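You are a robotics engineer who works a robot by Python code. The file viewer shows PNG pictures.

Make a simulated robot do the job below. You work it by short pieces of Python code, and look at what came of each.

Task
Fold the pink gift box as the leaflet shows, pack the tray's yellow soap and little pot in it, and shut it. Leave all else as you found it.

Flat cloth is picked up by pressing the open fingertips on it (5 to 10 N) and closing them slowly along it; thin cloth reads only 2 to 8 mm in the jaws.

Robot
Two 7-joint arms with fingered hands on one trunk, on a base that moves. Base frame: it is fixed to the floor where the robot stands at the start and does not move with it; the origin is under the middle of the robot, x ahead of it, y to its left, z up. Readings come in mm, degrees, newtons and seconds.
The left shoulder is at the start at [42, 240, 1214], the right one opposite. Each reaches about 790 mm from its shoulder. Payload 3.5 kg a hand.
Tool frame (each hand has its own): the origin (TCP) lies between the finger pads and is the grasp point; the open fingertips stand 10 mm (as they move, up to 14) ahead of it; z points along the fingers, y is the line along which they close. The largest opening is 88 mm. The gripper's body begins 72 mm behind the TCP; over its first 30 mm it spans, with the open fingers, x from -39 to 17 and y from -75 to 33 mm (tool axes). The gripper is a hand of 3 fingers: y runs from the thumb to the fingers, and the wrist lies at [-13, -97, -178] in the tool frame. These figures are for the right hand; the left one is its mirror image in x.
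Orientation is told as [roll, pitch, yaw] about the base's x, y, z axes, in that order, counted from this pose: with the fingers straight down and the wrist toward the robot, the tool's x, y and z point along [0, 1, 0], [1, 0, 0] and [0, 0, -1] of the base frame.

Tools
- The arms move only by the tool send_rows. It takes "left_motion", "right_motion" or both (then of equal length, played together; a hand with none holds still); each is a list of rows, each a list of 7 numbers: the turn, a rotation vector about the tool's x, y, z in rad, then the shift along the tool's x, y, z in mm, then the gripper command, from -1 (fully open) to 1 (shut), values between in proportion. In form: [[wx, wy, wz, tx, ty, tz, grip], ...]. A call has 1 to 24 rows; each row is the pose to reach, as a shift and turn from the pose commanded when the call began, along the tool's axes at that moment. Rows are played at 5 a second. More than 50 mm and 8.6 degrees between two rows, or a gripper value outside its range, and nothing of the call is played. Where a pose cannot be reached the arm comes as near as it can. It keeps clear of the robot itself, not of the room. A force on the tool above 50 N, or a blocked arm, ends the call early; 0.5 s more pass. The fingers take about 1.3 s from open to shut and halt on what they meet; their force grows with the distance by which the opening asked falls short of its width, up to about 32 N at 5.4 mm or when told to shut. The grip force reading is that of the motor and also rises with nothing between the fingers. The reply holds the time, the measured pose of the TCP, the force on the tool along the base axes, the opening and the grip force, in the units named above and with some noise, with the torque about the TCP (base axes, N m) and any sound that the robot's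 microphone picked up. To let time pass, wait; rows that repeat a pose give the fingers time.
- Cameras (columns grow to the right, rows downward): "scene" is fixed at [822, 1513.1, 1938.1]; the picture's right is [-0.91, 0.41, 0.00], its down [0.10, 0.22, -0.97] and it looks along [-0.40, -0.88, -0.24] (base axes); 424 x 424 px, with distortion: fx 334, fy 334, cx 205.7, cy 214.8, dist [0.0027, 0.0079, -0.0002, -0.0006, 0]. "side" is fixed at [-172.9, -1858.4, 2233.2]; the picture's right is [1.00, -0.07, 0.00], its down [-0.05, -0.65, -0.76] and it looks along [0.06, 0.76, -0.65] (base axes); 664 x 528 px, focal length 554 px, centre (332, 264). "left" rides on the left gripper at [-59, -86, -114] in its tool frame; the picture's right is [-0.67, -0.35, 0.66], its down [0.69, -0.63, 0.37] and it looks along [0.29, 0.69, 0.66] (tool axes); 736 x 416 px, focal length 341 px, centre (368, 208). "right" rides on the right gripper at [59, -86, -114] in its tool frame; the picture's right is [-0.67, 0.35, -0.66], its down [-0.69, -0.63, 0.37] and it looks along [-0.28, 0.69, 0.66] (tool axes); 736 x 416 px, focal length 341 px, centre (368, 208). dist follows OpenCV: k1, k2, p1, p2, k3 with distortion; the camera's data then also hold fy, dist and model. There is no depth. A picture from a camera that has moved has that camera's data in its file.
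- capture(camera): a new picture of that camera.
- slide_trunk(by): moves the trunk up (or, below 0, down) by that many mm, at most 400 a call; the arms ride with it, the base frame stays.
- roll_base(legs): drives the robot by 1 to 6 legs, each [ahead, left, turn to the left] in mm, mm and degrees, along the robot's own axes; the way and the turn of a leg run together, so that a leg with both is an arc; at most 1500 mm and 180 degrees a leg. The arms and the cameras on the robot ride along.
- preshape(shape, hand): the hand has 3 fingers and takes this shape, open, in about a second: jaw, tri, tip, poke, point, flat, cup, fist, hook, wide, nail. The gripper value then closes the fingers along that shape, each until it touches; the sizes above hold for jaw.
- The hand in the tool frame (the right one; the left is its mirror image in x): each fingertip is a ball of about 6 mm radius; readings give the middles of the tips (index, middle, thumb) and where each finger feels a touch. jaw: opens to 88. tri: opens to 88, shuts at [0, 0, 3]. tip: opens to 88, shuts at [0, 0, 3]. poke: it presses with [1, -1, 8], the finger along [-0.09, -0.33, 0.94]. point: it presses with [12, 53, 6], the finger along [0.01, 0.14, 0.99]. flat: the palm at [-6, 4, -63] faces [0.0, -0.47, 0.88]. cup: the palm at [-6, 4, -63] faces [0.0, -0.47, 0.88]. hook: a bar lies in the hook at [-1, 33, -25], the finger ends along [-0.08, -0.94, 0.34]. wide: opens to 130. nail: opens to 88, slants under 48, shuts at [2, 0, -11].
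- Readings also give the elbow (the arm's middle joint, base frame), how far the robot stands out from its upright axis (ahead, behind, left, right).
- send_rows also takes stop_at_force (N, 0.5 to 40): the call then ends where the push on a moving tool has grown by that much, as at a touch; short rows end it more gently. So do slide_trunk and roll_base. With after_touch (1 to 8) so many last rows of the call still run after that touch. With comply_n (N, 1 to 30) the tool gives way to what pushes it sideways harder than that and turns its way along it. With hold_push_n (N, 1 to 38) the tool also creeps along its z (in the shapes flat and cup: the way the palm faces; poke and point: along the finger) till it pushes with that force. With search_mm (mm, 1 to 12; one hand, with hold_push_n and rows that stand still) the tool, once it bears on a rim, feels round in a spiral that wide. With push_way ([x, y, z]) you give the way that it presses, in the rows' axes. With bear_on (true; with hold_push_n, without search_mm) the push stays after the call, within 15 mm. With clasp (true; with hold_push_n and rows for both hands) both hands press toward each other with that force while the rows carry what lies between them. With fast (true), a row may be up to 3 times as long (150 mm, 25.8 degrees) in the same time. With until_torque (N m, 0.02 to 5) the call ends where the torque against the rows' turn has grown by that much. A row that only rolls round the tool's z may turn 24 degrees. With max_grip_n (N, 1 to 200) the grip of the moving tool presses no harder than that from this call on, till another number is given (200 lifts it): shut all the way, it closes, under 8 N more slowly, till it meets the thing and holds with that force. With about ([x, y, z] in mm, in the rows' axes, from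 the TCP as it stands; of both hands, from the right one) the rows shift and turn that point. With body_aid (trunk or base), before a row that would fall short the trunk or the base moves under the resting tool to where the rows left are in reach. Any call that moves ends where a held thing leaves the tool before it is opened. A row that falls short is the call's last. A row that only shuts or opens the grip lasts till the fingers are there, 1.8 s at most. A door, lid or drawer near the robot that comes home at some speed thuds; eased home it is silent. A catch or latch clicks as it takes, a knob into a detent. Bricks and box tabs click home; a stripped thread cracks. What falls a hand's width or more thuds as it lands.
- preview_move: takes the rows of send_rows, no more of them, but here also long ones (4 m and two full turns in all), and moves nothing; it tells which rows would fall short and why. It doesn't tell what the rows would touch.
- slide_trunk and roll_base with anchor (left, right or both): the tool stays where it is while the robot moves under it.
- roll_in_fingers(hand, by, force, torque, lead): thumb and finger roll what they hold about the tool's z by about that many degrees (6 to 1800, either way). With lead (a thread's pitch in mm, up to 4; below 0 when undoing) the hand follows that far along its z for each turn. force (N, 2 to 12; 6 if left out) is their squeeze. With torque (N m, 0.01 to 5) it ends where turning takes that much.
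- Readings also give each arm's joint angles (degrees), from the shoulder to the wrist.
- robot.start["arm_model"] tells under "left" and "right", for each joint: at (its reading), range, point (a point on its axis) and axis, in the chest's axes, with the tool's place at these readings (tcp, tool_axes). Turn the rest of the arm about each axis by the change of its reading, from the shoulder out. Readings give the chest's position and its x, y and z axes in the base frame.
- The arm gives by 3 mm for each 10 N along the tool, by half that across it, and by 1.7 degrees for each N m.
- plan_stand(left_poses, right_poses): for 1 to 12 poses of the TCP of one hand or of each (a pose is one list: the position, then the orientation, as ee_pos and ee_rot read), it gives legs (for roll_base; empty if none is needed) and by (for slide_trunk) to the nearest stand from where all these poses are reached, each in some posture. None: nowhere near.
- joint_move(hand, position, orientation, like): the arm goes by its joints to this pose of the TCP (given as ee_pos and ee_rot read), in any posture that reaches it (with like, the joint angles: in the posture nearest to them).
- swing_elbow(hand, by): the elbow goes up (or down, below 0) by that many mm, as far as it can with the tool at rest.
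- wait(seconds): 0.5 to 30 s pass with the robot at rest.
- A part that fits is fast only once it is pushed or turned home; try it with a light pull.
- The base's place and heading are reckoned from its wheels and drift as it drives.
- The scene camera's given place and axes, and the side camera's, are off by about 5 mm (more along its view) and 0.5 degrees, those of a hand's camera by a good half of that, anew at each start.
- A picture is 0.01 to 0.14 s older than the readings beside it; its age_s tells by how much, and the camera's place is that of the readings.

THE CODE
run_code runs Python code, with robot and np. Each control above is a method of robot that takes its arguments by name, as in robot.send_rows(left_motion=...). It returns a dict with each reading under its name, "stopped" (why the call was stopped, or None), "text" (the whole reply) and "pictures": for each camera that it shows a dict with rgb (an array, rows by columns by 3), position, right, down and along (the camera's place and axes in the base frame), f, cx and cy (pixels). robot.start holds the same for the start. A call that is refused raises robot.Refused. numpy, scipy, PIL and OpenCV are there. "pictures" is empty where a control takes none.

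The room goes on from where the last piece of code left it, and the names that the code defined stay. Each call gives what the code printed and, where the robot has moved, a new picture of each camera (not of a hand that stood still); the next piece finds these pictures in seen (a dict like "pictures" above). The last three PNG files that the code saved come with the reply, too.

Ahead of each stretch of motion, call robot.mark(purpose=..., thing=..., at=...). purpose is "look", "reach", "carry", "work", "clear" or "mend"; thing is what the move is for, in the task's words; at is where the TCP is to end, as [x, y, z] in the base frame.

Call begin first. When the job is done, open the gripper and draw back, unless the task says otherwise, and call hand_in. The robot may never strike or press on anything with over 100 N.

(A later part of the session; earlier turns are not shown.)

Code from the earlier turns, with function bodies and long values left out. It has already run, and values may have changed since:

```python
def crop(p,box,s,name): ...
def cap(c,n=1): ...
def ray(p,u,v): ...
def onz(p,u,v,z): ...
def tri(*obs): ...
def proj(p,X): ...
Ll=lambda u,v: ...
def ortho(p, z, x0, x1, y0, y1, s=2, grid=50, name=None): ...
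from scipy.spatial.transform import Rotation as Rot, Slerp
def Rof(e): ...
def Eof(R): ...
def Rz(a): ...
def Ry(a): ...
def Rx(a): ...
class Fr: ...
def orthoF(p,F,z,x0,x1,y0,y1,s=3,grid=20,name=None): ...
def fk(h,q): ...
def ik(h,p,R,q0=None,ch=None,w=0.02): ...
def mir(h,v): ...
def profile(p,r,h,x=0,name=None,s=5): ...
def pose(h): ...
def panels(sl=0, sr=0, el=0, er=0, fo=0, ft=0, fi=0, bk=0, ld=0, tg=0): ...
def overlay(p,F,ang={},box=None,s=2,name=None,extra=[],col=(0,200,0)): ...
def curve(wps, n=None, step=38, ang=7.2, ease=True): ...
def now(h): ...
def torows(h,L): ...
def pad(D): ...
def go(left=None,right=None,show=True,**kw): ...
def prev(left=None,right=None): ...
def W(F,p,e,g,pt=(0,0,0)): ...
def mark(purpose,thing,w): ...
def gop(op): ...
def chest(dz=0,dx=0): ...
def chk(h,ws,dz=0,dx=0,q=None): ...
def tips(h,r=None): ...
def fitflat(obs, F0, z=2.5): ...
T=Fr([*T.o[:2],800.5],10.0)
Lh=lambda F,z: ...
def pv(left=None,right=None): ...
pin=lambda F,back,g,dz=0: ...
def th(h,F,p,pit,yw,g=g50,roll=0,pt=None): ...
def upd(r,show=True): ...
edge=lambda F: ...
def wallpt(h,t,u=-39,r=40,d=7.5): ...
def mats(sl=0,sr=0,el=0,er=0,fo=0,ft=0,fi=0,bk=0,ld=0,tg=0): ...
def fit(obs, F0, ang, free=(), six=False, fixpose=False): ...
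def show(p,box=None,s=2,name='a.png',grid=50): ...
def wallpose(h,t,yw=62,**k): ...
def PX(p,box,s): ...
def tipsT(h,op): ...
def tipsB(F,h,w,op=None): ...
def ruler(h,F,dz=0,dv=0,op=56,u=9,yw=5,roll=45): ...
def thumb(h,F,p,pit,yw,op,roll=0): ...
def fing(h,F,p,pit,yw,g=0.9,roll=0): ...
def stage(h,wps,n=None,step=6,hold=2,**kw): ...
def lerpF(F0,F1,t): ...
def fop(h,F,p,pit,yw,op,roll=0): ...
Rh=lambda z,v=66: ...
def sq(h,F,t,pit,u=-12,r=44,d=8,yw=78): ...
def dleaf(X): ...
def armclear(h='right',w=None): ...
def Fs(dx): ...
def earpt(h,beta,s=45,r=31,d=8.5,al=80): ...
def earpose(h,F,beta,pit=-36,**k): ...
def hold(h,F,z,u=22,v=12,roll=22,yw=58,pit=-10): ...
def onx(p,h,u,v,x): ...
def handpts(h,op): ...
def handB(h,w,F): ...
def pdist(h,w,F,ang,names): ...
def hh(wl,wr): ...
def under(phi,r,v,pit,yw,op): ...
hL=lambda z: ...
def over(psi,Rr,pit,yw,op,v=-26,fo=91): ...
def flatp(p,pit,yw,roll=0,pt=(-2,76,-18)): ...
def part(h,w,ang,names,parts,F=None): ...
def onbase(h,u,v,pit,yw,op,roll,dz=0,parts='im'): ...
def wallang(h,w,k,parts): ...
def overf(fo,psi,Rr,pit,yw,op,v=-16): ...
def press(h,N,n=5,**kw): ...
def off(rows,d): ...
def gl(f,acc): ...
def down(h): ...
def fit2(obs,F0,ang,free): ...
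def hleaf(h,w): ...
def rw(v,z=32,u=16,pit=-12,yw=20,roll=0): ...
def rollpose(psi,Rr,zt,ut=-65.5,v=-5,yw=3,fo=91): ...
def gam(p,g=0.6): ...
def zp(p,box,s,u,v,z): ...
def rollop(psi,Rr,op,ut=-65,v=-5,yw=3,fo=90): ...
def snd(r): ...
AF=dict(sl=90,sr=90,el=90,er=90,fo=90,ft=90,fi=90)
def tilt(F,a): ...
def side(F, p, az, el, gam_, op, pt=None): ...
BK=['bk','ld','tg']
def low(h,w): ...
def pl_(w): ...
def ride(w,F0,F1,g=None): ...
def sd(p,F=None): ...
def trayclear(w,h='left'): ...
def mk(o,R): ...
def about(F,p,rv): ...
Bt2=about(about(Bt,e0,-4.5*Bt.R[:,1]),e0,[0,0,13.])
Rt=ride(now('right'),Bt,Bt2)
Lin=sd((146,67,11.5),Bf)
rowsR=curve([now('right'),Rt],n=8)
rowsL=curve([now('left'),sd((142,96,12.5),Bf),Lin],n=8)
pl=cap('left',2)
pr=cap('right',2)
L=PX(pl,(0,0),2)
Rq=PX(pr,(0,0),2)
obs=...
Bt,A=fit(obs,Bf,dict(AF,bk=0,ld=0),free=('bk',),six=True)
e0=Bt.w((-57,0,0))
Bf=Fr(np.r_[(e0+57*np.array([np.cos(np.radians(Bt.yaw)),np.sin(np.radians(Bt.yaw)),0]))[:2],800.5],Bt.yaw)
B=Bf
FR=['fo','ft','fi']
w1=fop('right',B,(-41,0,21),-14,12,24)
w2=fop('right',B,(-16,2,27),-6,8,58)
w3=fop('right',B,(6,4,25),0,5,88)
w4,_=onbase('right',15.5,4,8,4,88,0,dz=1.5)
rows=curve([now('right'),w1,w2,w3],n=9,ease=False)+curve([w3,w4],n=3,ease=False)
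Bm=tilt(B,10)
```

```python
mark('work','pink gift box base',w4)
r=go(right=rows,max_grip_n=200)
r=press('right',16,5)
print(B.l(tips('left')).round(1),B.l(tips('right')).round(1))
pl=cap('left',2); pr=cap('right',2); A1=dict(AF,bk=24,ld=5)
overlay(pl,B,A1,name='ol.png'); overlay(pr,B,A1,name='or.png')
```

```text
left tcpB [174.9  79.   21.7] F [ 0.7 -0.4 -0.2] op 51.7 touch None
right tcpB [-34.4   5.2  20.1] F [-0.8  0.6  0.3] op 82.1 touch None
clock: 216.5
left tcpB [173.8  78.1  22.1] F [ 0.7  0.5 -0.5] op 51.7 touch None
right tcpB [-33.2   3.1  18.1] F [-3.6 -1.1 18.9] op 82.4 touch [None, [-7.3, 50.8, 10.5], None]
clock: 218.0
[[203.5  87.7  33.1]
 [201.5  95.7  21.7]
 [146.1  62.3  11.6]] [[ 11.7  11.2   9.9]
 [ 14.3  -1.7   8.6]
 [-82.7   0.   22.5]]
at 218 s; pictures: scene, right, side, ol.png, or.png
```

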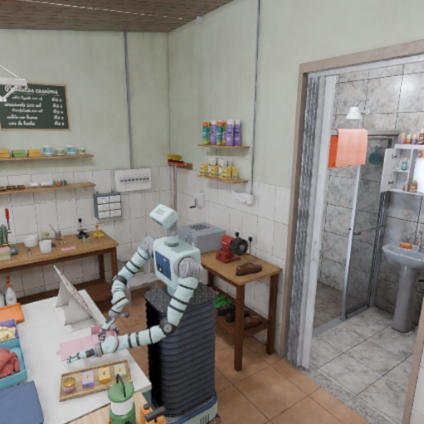

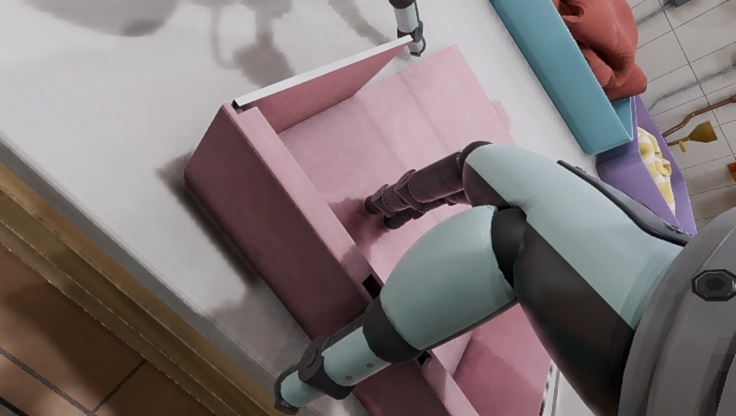

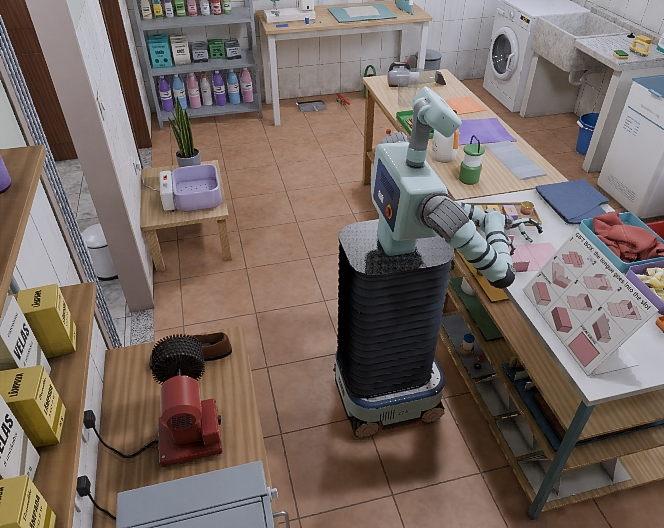

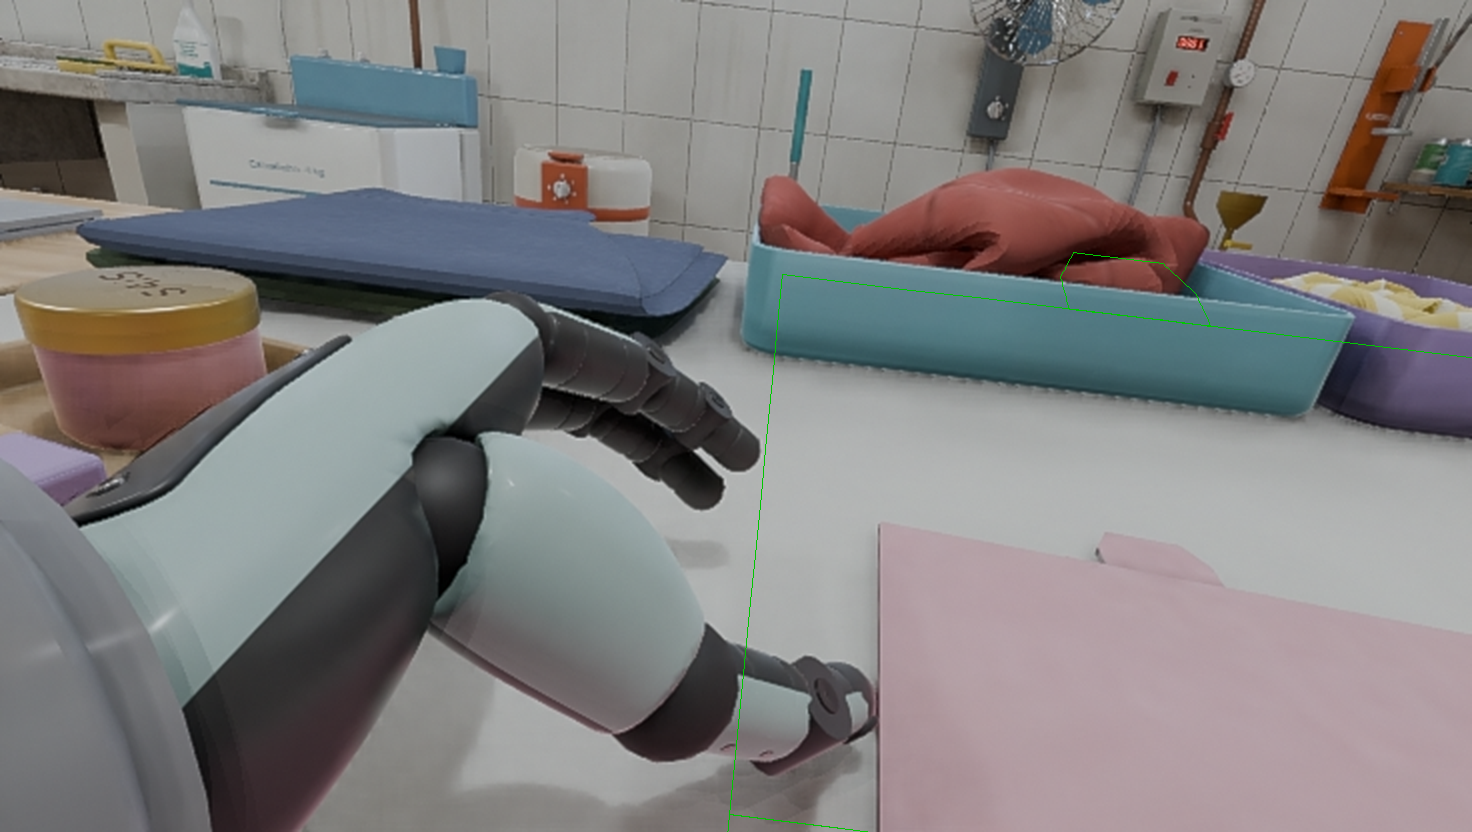

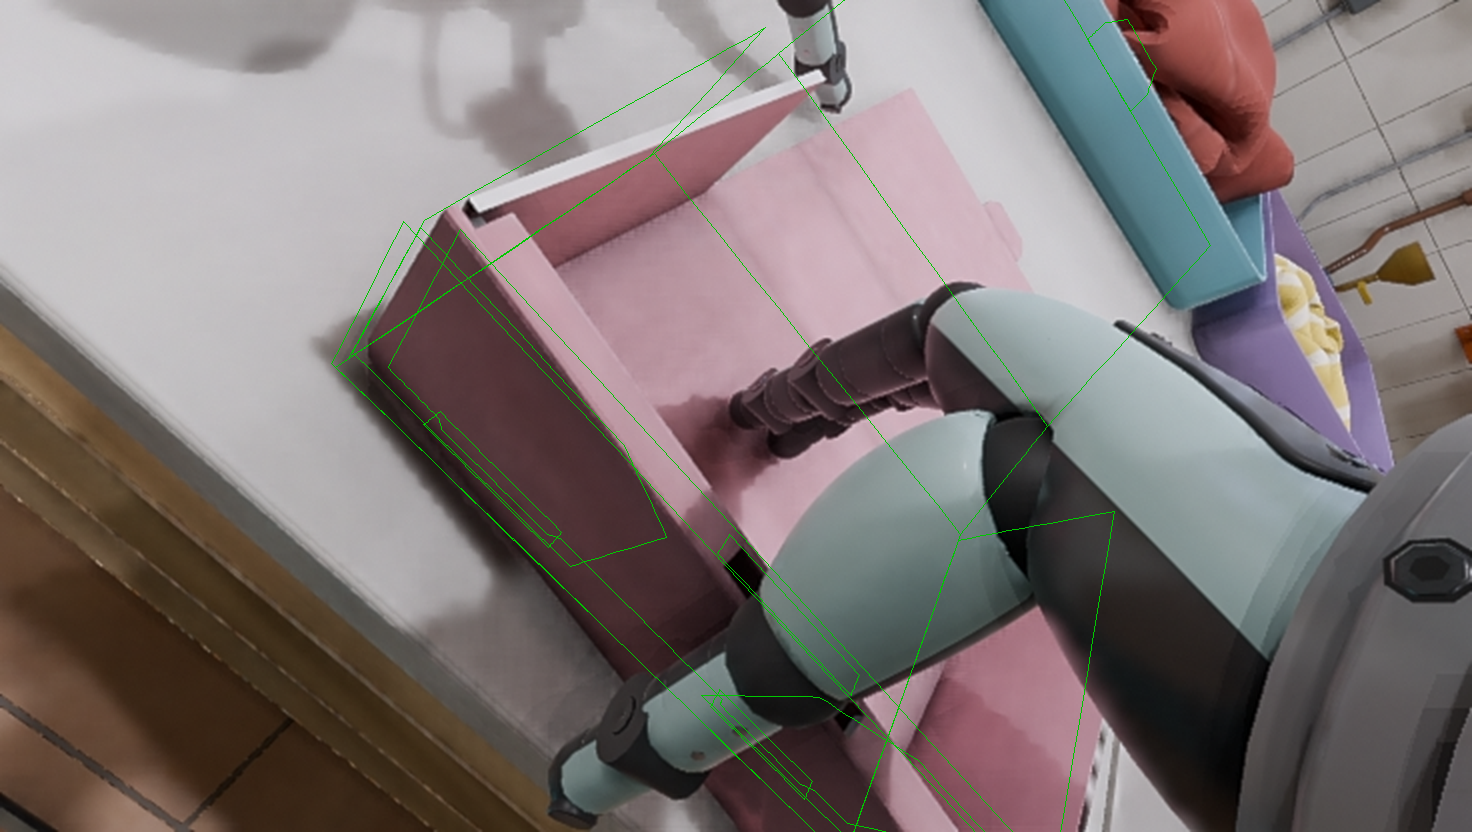

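```python
L=PX(pl,(0,0),2); Rq=PX(pr,(0,0),2)
obs=[L(881,522,'ld',(220,81.5,2)),L(1105,532,'tg',(241,11,2)),L(1224,586,'tg',(220,-16,2)),
Rq(447,209,'fo',(-111,82.5,0)),Rq(368,350,'fo',(-55,82.5,0)),Rq(820,72,'sl',(53,135,0)),Rq(912,88,'ld',(220,81.5,2)),Rq(708,192,'sl',(53,81.5,2)),Rq(992,201,'tg',(241,11,2))]
B,A=fit(obs,B,AF)
print(B.l(tips('right')).round(1),Eof(B.R.T@now('right')[1]))
B4=Fr(T.w((85,-33,0)),10.0)
def lp(F,p,az=24,el=20,gm=-68,op=50): return side(F,p,az,el,gm,op,pt=(0,0,3))
Bm=tilt(B4,13)
c=B4.l(Bm.w((160,64,1))); print(c)
Lg=lp(B4,c,op=3); Lo=lp(B4,c+[-4,42,14],op=44)
for w in (Lg,Lo,lp(B4,c+[0,0,2],op=44)): print(tipsB(B4,'left',w).round().tolist(),low('left',w),trayclear(w),pdist('left',w,Bm,AF,BK+['sl']),pv(left=[w]))
chk('left',[lp(B4,c+[-4,42,24],gm=g_,op=44) for g_ in (18,-10,-40,-68)])
```

```text
T [ 81.2 -45.    0. ] yaw 1.9 roll,pitch [0. 0.] {'sl': 90.0, 'sr': 90.0, 'el': 90.0, 'er': 90.0, 'fo': 90.0, 'ft': 90.0, 'fi': 90.0} res [1.5 1.5 0.2 1.  0.2 0.9 1.5 3.  3.8]
[[ 12.4  21.5   9.9]
 [ 16.8   9.2   8.6]
 [-79.5  -2.4  22.5]] [ 0.1  6.3 12.1]
[154.2  64.   49.8]
[[160.0, 69.0, 45.0], [148.0, 65.0, 39.0], [153.0, 61.0, 57.0]] (20.5, 'm2.0') [(45, 'p0.0'), (61, 'p0.0')] (-1.3, 'ld', 'i0.0', [165.0, 69.0]) 1 rows: every row is in reach
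[[160.0, 120.0, 42.0], [148.0, 116.0, 35.0], [144.0, 94.0, 89.0]] (25.1, 'm1.0') [(23, 'm2.4'), (33, 'm3.0')] (29.3, 'ld', 'm0.0', [151.0, 82.0]) 1 rows: every row is in reach
[[164.0, 78.0, 30.0], [152.0, 74.0, 23.0], [148.0, 52.0, 77.0]] (13.1, 'm1.0') [(46, 'p0.0'), (62, 'p0.0')] (14.6, 'ld', 'i0.4', [164.0, 82.0]) 1 rows: every row is in reach
l err 0.0 [ 28.  23. -30.  70. -30.   7. 121.] elbow [-178.  313.  163.] wr [ 80. 206.  96.]
l err 0.0 [ 35.  33. -45.  80.  10. -22. 135.] elbow [-152.  350.  199.] wr [ 78. 187. 140.]
l err 0.0 [ 42.  36. -48.  82.  45. -43. 145.] elbow [-125.  354.  226.] wr [ 98. 178. 185.]
l err 0.0 [ 47.  35. -46.  76.  74. -59. 154.] elbow [-102.  343.  244.] wr [134. 182. 216.]
at 218 s; pictures: scene, side
```

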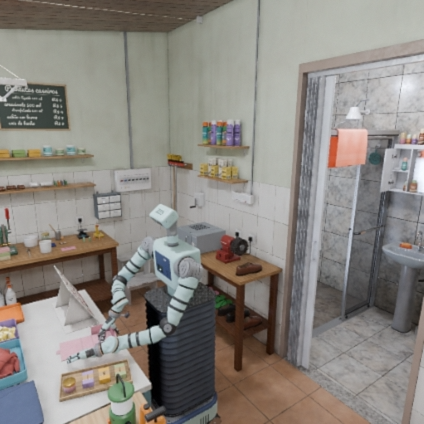

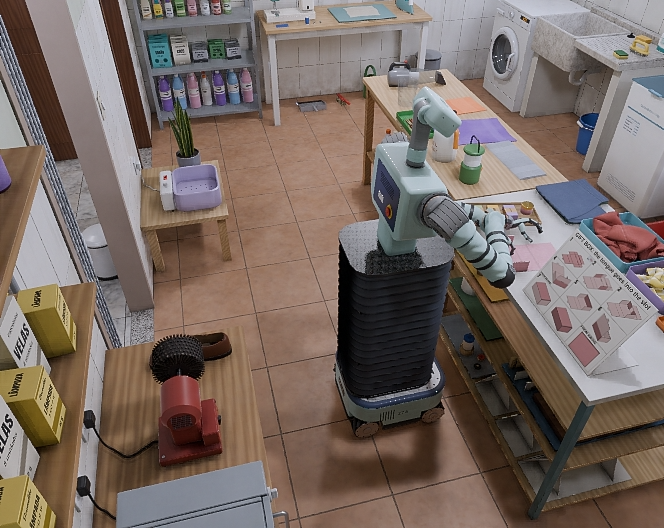

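```python
Lo=lp(B4,c+[-6,50,14],op=44)
Lm=side(B4,B4.l(now('left')[0])+[-8,22,34],32,28,-8,48,pt=(0,0,0))
rowsL=curve([now('left'),Lm,Lo])
ra=W(B,(-38,6,28),(0,5,8),gop(76)); rb=W(B,(-52.5,0,24),(0,0,1),gop(22)); rc=W(B,(-53.3,0,23),(0,0,0),gop(4.5))
n=len(rowsL)
rowsR=off(curve([now('right'),ra,rb,rc],n=n-2)+[rc]*2,(0,0,4.5))
print(n,[low('left',w)[0] for w in rowsL],min(trayclear(w)[0][0] for w in rowsL),min(trayclear(w)[1][0] for w in rowsL))
print([(part('right',(w[0]-[0,0,4.5],w[1],w[2]),AF,FR,'tp')[0],part('right',(w[0]-[0,0,4.5],w[1],w[2]),AF,FR,'im')[0]) for w in rowsR]); print(pv(left=rowsL,right=rowsR))
mark('mend','pink gift box front wall',rc)
r=go(left=rowsL,right=rowsR)
print(B.l(tips('right')).round(1),r['right_grip_force'])
pr=cap('right',2); overlay(pr,B,AF,name='or.png')
```

```text
13 [15.9, 28.7, 34.8, 36.6, 35.4, 34.2, 33.1, 31.5, 29.7, 28.0, 26.7, 25.5, 25.1] 16 27
[(3.8, 43.5), (8.9, 41.3), (10.6, 37.3), (12.1, 32.1), (13.3, 25.6), (12.9, 19.5), (10.4, 13.8), (7.4, 8.7), (3.8, 4.0), (0.0, -0.5), (-1.8, -2.4), (-1.8, -2.4), (-1.8, -2.4)]
13 rows: every row is in reach
left tcpB [132.5 148.6  64.7] F [ 0.1  0.3 -1.1] op 45.1 touch None
right tcpB [-54.7   0.4  21.1] F [ 0.5 -0.1  0.2] op 7.6 touch [[5.0, 5.1, 3.0], [-8.9, 5.0, 2.9], [0.6, -3.8, 1.9]]
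clock: 221.9
[[-46.1   5.1  17.2]
 [-45.2  -9.1  17.3]
 [-62.9   1.5  19.9]] 14.4
at 222 s; pictures: scene, right, left, side, or.png
```

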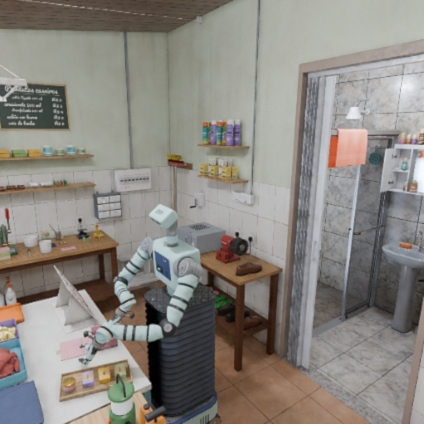

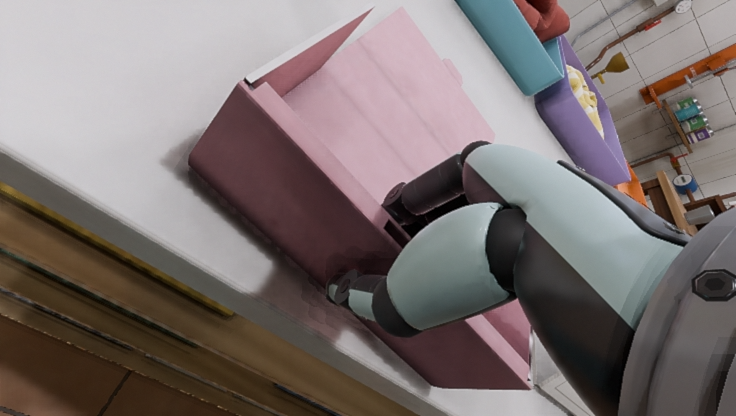

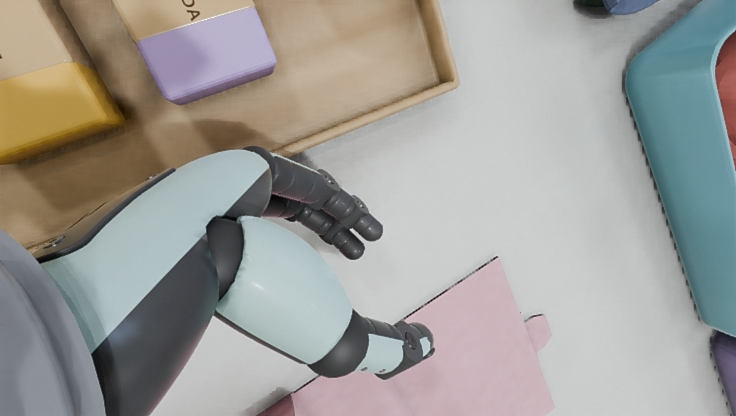

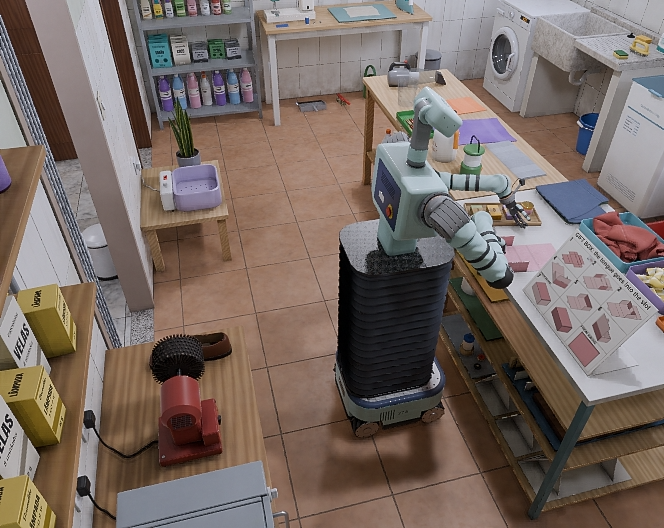

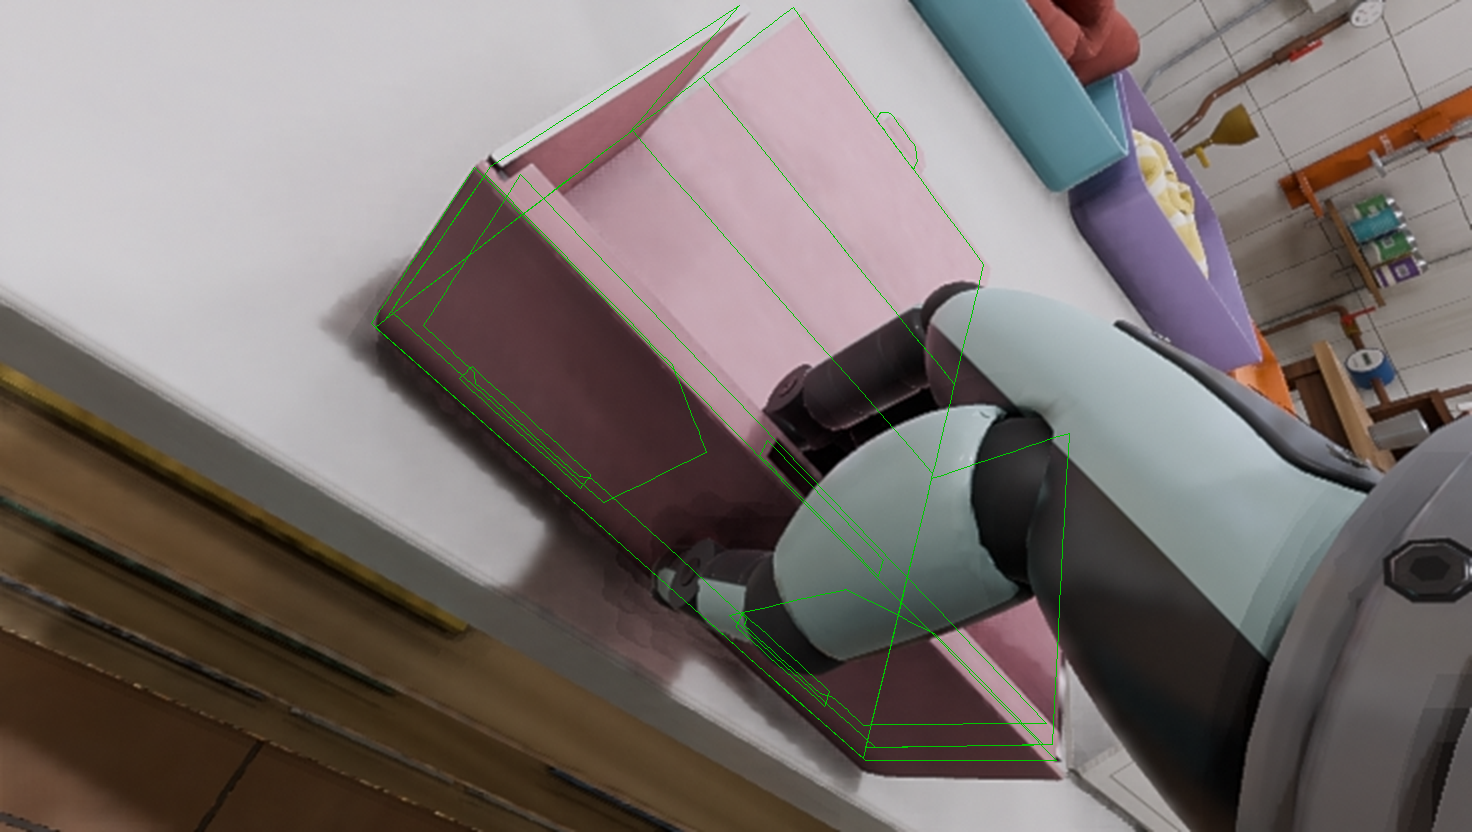

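```python
soap_pics=[cap('left',3)]
Rt=ride(now('right'),B,tilt(B4,19)); Rt=(Rt[0]+[0,0,0.8],Rt[1],Rt[2])
rowsR=curve([now('right'),Rt],n=7)
print(pv(right=rowsR))
mark('work','pink gift box lid',Rt)
r=go(right=rowsR)
pl=cap('left',2); pr=cap('right',2)
overlay(pl,tilt(B4,13),AF,name='ol.png'); overlay(pr,tilt(B4,13),AF,name='or.png')
```

```text
7 rows: every row is in reach
left tcpB [133.  148.1  64.3] F [-0.3  0.8  0.4] op 45.1 touch None
right tcpB [-58.6   3.7  21.4] F [ 0.7 -0.  -0.4] op 7.6 touch [[3.5, 5.0, 2.0], [-8.6, 4.4, 3.4], [0.5, -4.0, 2.0]]
clock: 223.6
at 224 s; pictures: scene, right, side, ol.png, or.png
```

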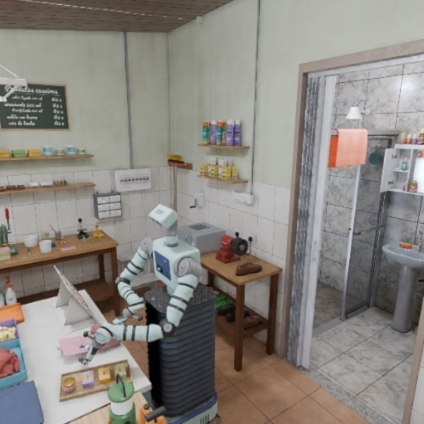

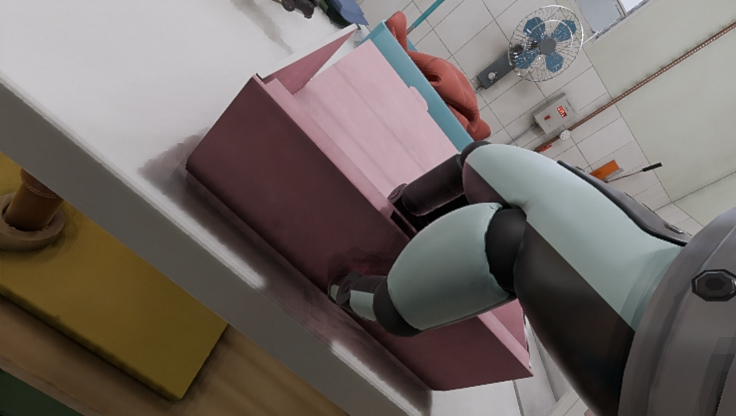

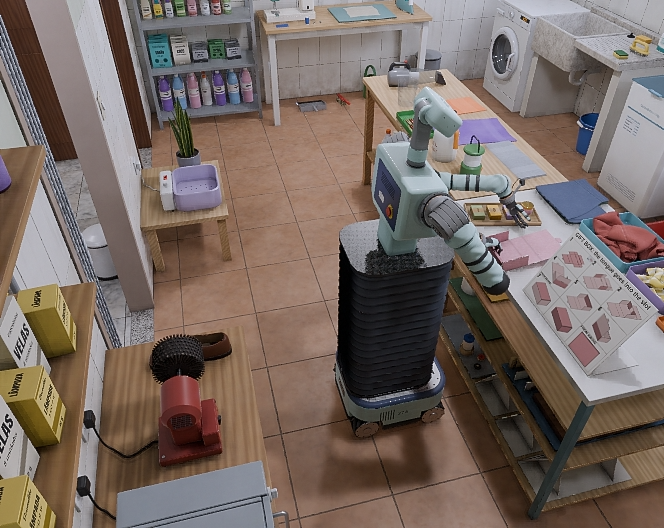

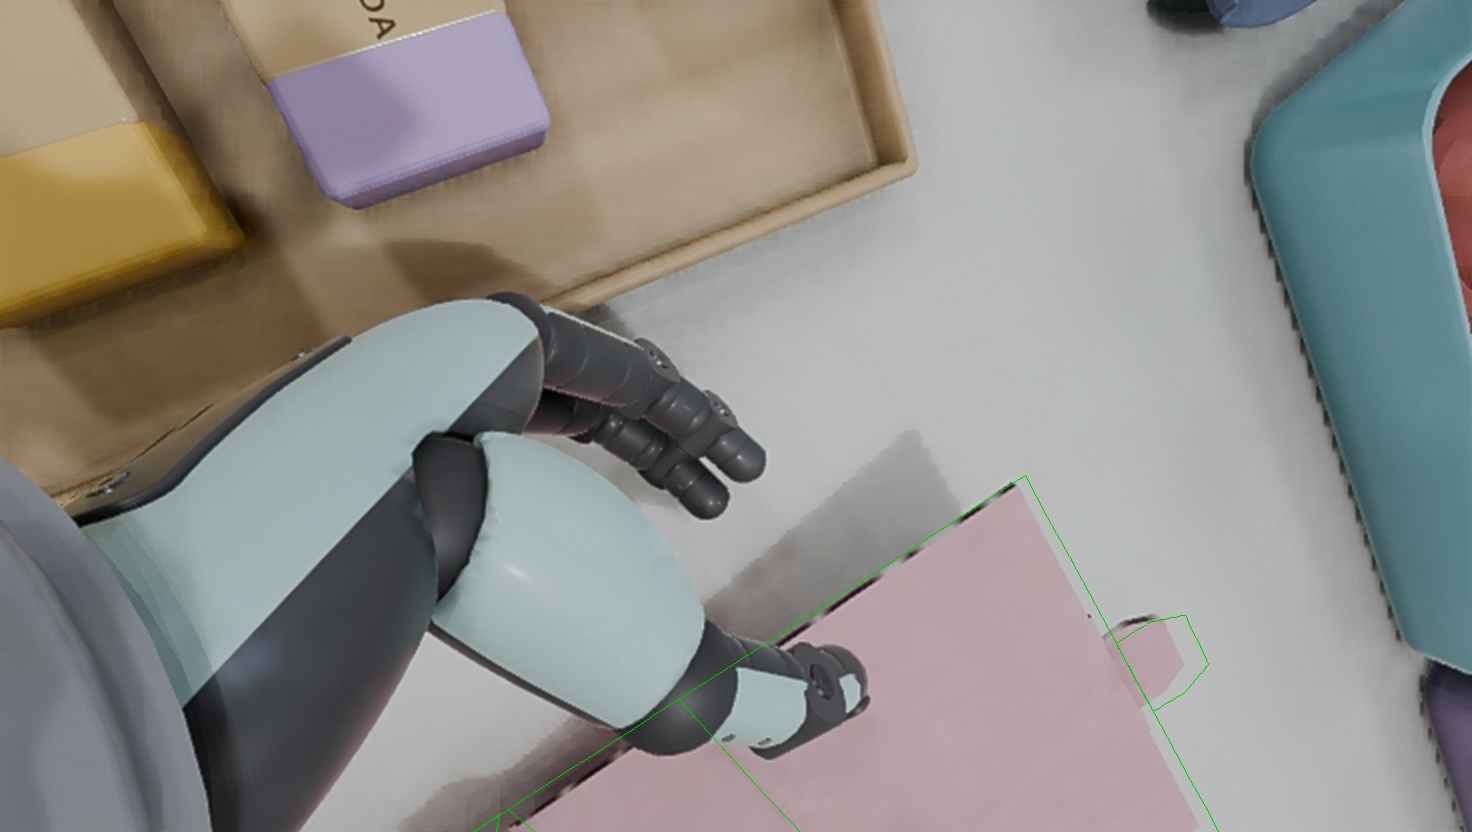

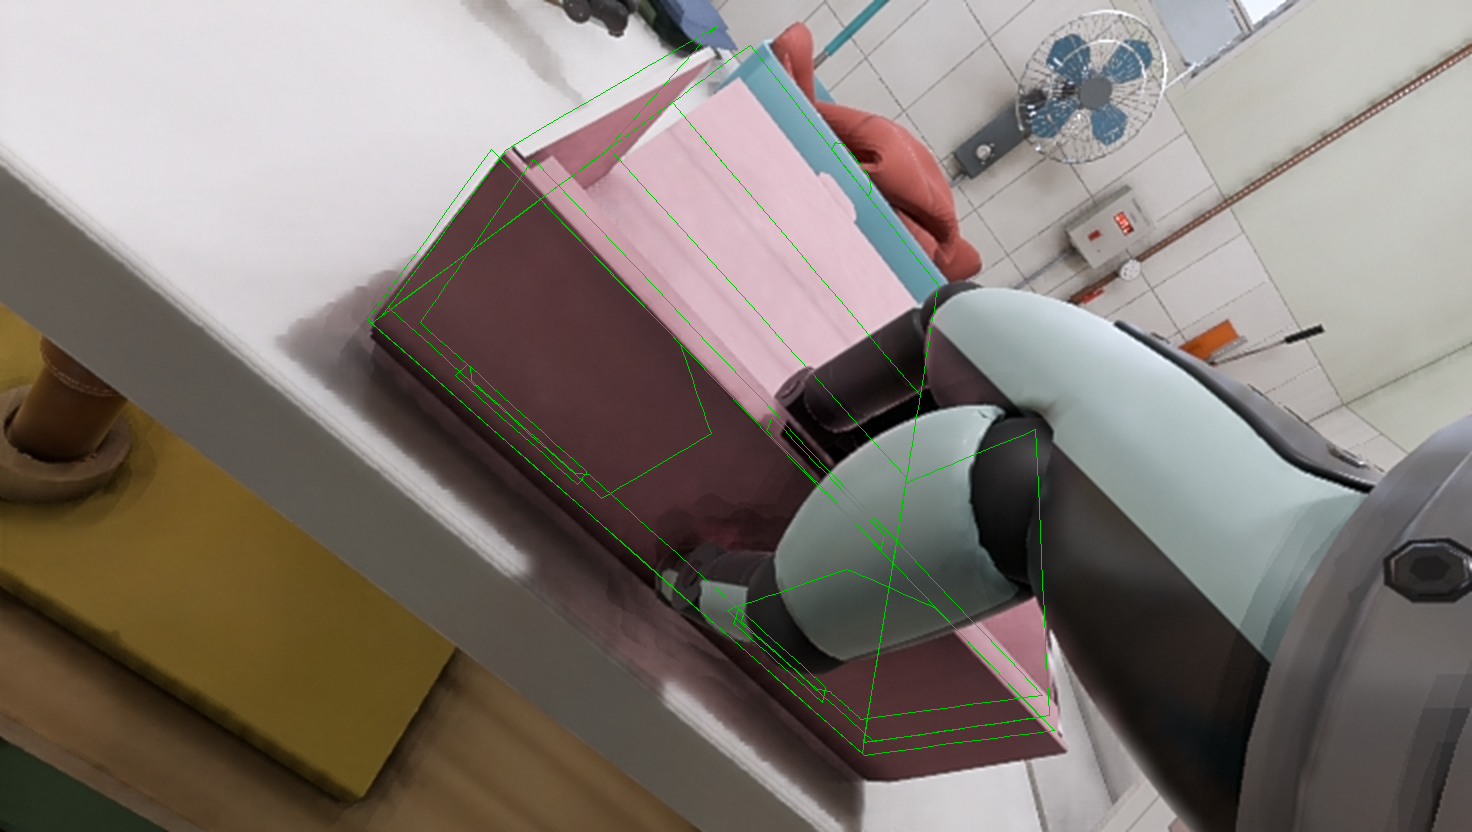

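```python
L=PX(pl,(0,0),2); Rq=PX(pr,(0,0),2)
obs=[L(1017,486,'ld',(220,81.5,2)),L(1164,620,'tg',(241,11,2)),L(1184,664,'tg',(241,-11,2)),L(1104,638,'tg',(220,16,2)),L(1143,707,'tg',(220,-16,2)),
Rq(505,151,'fo',(-111,82.5,0)),Rq(371,335,'fo',(-55,82.5,0)),Rq(712,48,'sl',(53,135,0)),Rq(738,79,'ld',(220,81.5,2)),Rq(1067,752,'fo',(-111,-82.5,0)),Rq(870,780,'fo',(-55,-82.5,0))]
Bt,A=fit(obs,B4,dict(AF,bk=0,ld=0),free=('bk',),six=True)
e0=Bt.w((-57,0,0)); B=Fr(np.r_[(e0+57*np.array([np.cos(np.radians(Bt.yaw)),np.sin(np.radians(Bt.yaw)),0]))[:2],800.5],Bt.yaw)
c=B.l(Bt.w((mats(**A)['ld']@[168,63,1,1])[:3])); print(c,T.l(B.o),B.yaw)
Lg=lp(B,c,op=3); Lin=lp(B,c+[0,0,7],op=44)
for w in (Lg,Lin): print(tipsB(B,'left',w).round().tolist(),low('left',w),part('left',w,A,BK+['sl'],'im',Bt),part('left',w,A,BK+['sl'],'tp',Bt))
```

```text
T [ 82.7 -37.   10.9] yaw 8.6 roll,pitch [ -1.1 -11.5] {'sl': 90.0, 'sr': 90.0, 'el': 90.0, 'er': 90.0, 'fo': 90.0, 'ft': 90.0, 'fi': 90.0, 'bk': -1.5, 'ld': 0.0} res [1.2 1.3 0.3 1.8 2.6 1.5 0.5 0.5 3.9 2.  1.4]
[164.1  63.   41.4] [ 83.8 -37.    0. ] 8.552298518488865
[[170.0, 68.0, 37.0], [158.0, 63.0, 31.0], [163.0, 60.0, 48.0]] (12.1, 'm2.0') (-1.7, 'ld', 'i0.0', [173.0, 68.0]) (-0.3, 'ld', 't0.0', [168.0, 60.0])
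[[174.0, 77.0, 26.0], [162.0, 73.0, 20.0], [158.0, 51.0, 73.0]] (9.7, 'm1.0') (9.0, 'ld', 'i0.6', [173.0, 82.0]) (24.7, 'ld', 't0.0', [168.0, 51.0])
at 224 s; pictures: none, as the robot has not moved
```

```python
def lq(p,gm=-72,op=3,F=None): return side(F or B,p,18,15,gm,op,pt=(0,0,3))
Lg=lq(c); Lin=lq(c+[0,0,9],op=40); Lg=(Lg[0],Lg[1],0.98)
rows=curve([now('left'),lq(c+[-3,28,11],op=42),Lin],n=4,ease=False)+curve([Lin,Lg],n=4,ease=False)+[Lg]*2
print([(low('left',w)[0],part('left',w,A,BK,'im',Bt)[0],trayclear(w)[0][0]) for w in rows],pv(left=rows))
assert min(low('left',w)[0] for w in rows)>5
mark('reach','pink gift box lid',Lg)
r=go(left=rows,max_grip_n=9)
print(B.l(tips('left')).round(1),r['left_grip_force'])
pl=cap('left',2); pr=cap('right',2)
overlay(pl,Bt,A,name='ol.png'); overlay(pr,Bt,A,name='or.png')
```

```text
[(17.9, 31.5, 18), (12.5, 20.0, 20), (9.9, 10.2, 28), (9.2, 7.4, 43), (9.2, 5.1, 41), (9.2, 2.7, 40), (9.1, 0.3, 39), (8.6, -1.0, 38), (8.6, -1.0, 38), (8.6, -1.0, 38)] 10 rows: every row is in reach
left tcpB [161.9  67.6  42. ] F [ 0.4  0.2 -0.2] op 1.7 touch [[-6.5, 2.1, 1.7], None, [-0.3, -3.0, 4.2]]
right tcpB [-60.1   2.3  21.5] F [-0.   0.5 -0.8] op 7.1 touch [[3.4, 4.9, 2.4], [-8.7, 5.4, 2.7], [0.2, -4.8, 1.8]]
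clock: 226.1
[[169.5  67.1  35.6]
 [155.3  63.4  32.8]
 [160.8  61.3  49.6]] 0.1
at 226 s; pictures: scene, left, side, ol.png, or.png
```

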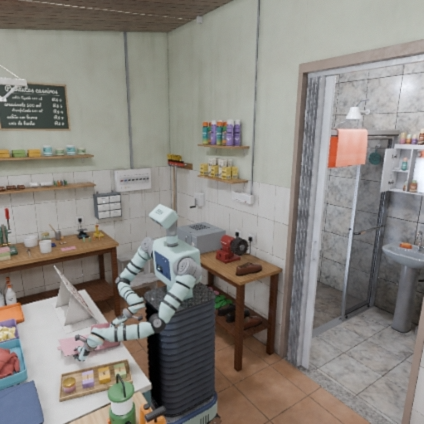

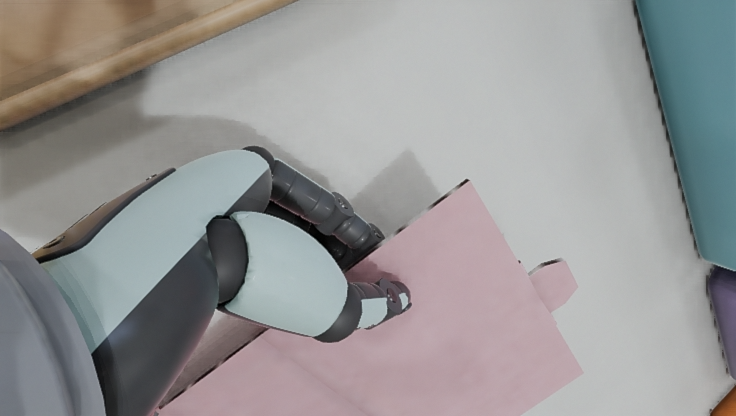

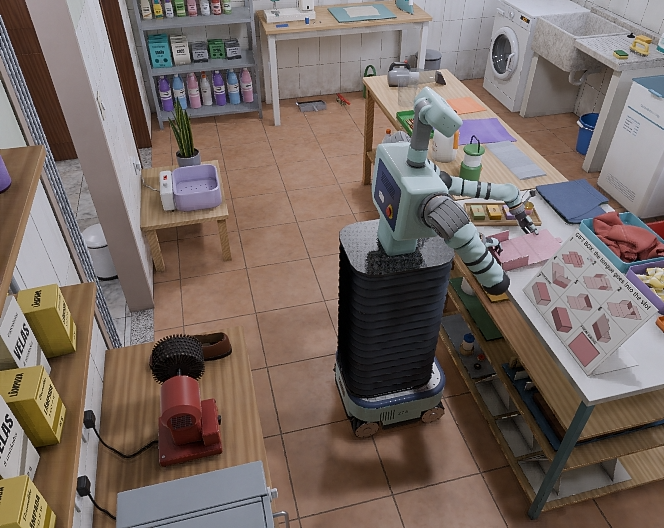

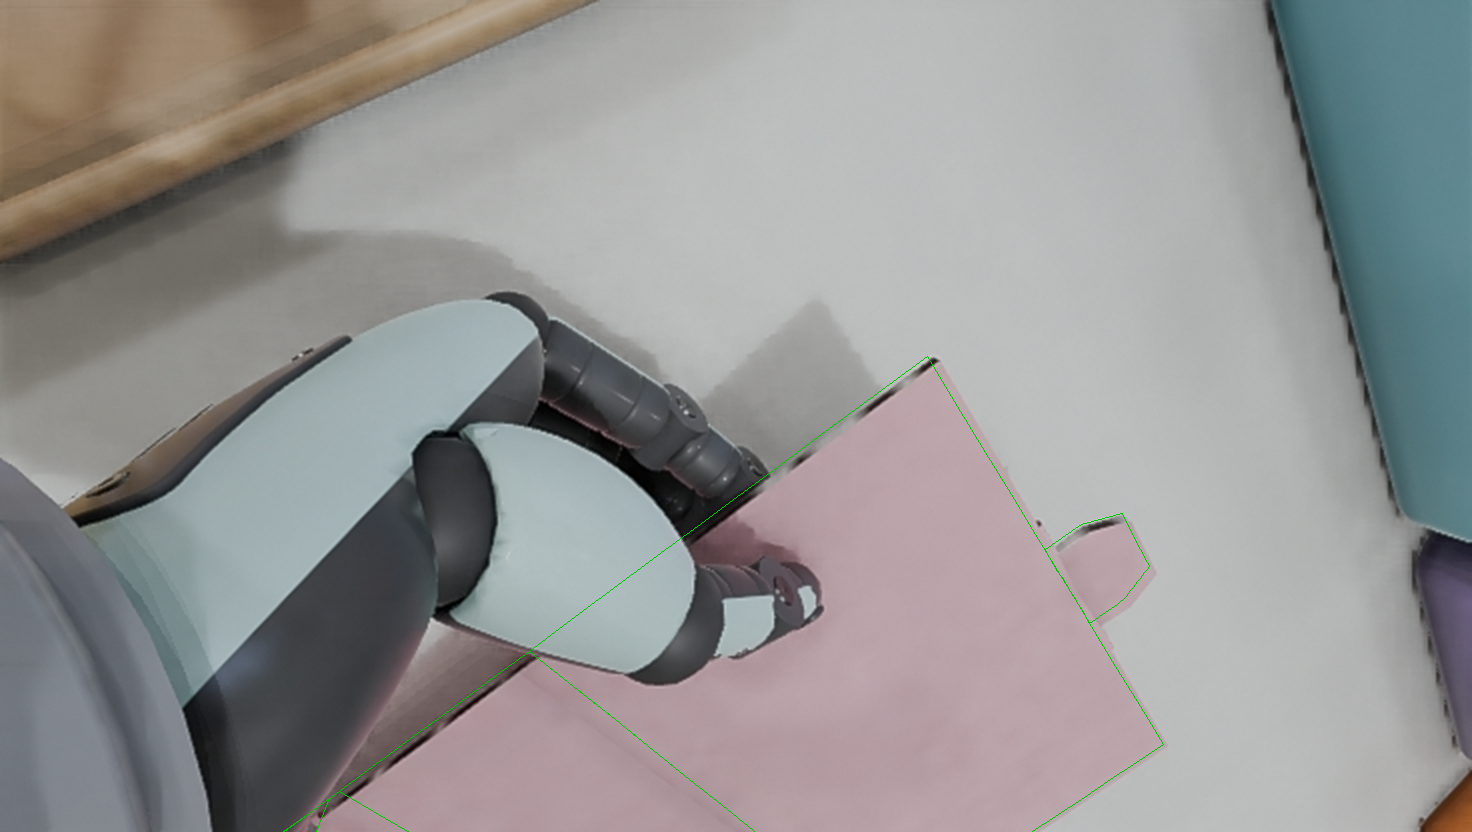

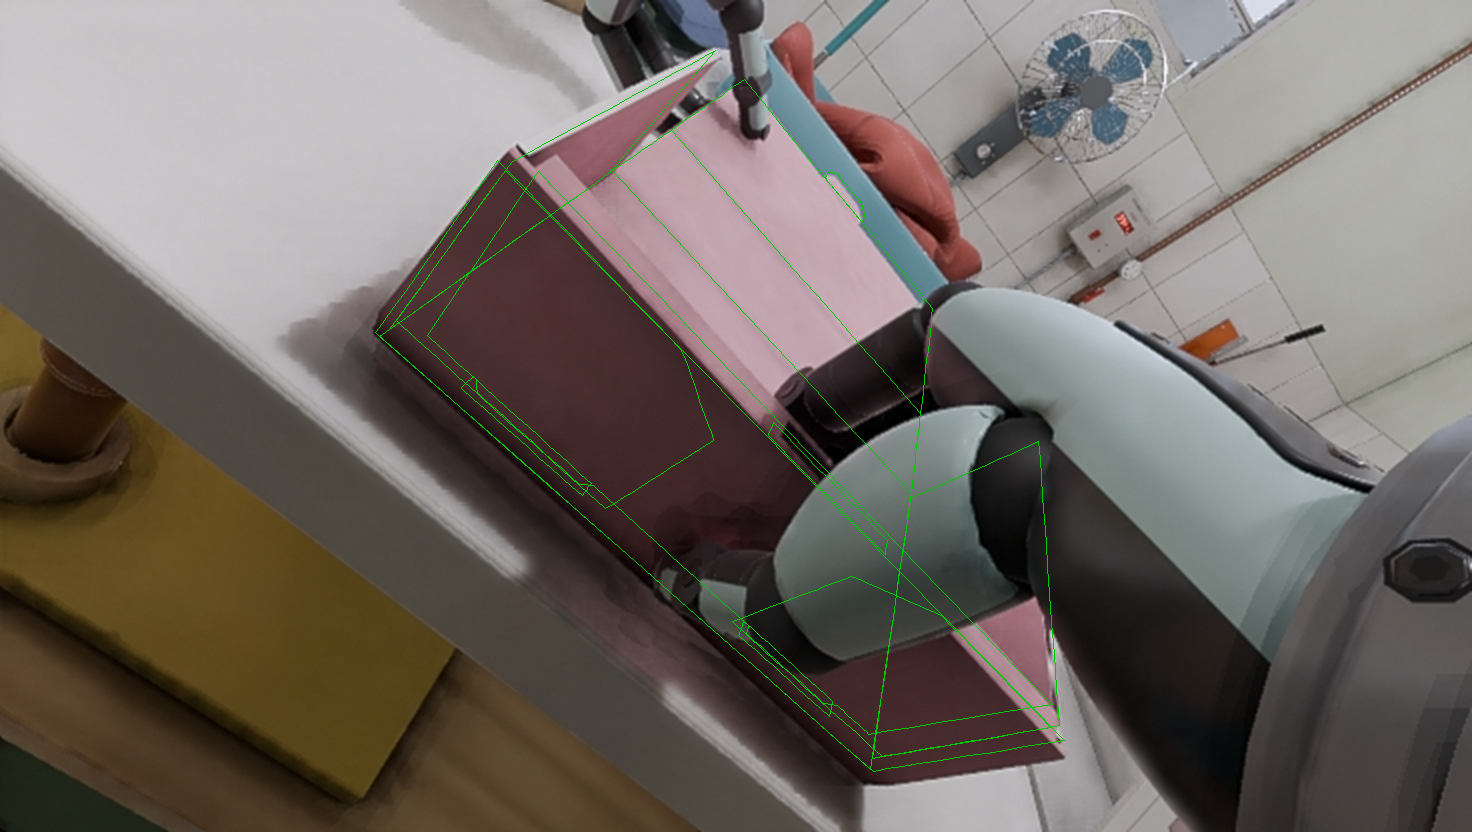

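```python
print(B.l(tips('right')).round(1))
w1=fop('right',B,(-43,0,24),-14,2,24)
w2=fop('right',B,(-16,2,29),-6,3,58)
w3=fop('right',B,(6,4,26),0,4,88)
w4,_=onbase('right',15,4,8,4,88,0,dz=1.5)
rows=[now('right')]+curve([now('right'),w1,w2,w3],n=8,ease=False)+curve([w3,w4],n=3,ease=False)
wl=now('left'); wl=(wl[0],wl[1],1.0)
mark('work','pink gift box base',w4)
r=go(right=rows,left=[wl],max_grip_n=9)
r=press('right',16,5,max_grip_n=200)
print(B.l(tips('left')).round(1),B.l(tips('right')).round(1),r['left_grip_force'])
pl=cap('left',2); pr=cap('right',2); A1=dict(AF,bk=19,ld=3)
overlay(pl,B,A1,name='ol.png'); overlay(pr,B,A1,name='or.png')
```

```text
[[-51.9   6.4  20.8]
 [-50.6  -7.2  21.4]
 [-67.4   1.5  18. ]]
left tcpB [161.8  67.5  41.9] F [0.7 0.1 0.7] op 0.0 touch [[-3.8, 0.8, 2.0], [10.8, 2.4, 2.5], [-0.4, -3.0, 3.0]]
right tcpB [-34.    3.8  22.3] F [-1.5  0.1  4.9] op 87.5 touch [None, [-8.7, 53.1, 9.8], None]
clock: 229.2
left tcpB [161.2  67.9  41.3] F [ 1.4 -0.6 -1. ] op 0.0 touch [[-3.9, 1.1, 2.2], [9.9, 1.8, 1.9], [-0.1, -2.9, 3.2]]
right tcpB [-31.8   3.6  16.2] F [-1.  -0.1 15.1] op 87.5 touch [None, [-7.6, 52.7, 9.1], None]
clock: 230.6
[[166.8  66.   37.8]
 [154.7  64.5  32. ]
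 [159.8  63.1  46.7]] [[ 16.4  11.5   9.4]
 [ 19.3  -2.7   7.3]
 [-81.7  -0.8  20.4]] 8.7
at 231 s; pictures: scene, right, side, ol.png, or.png
```

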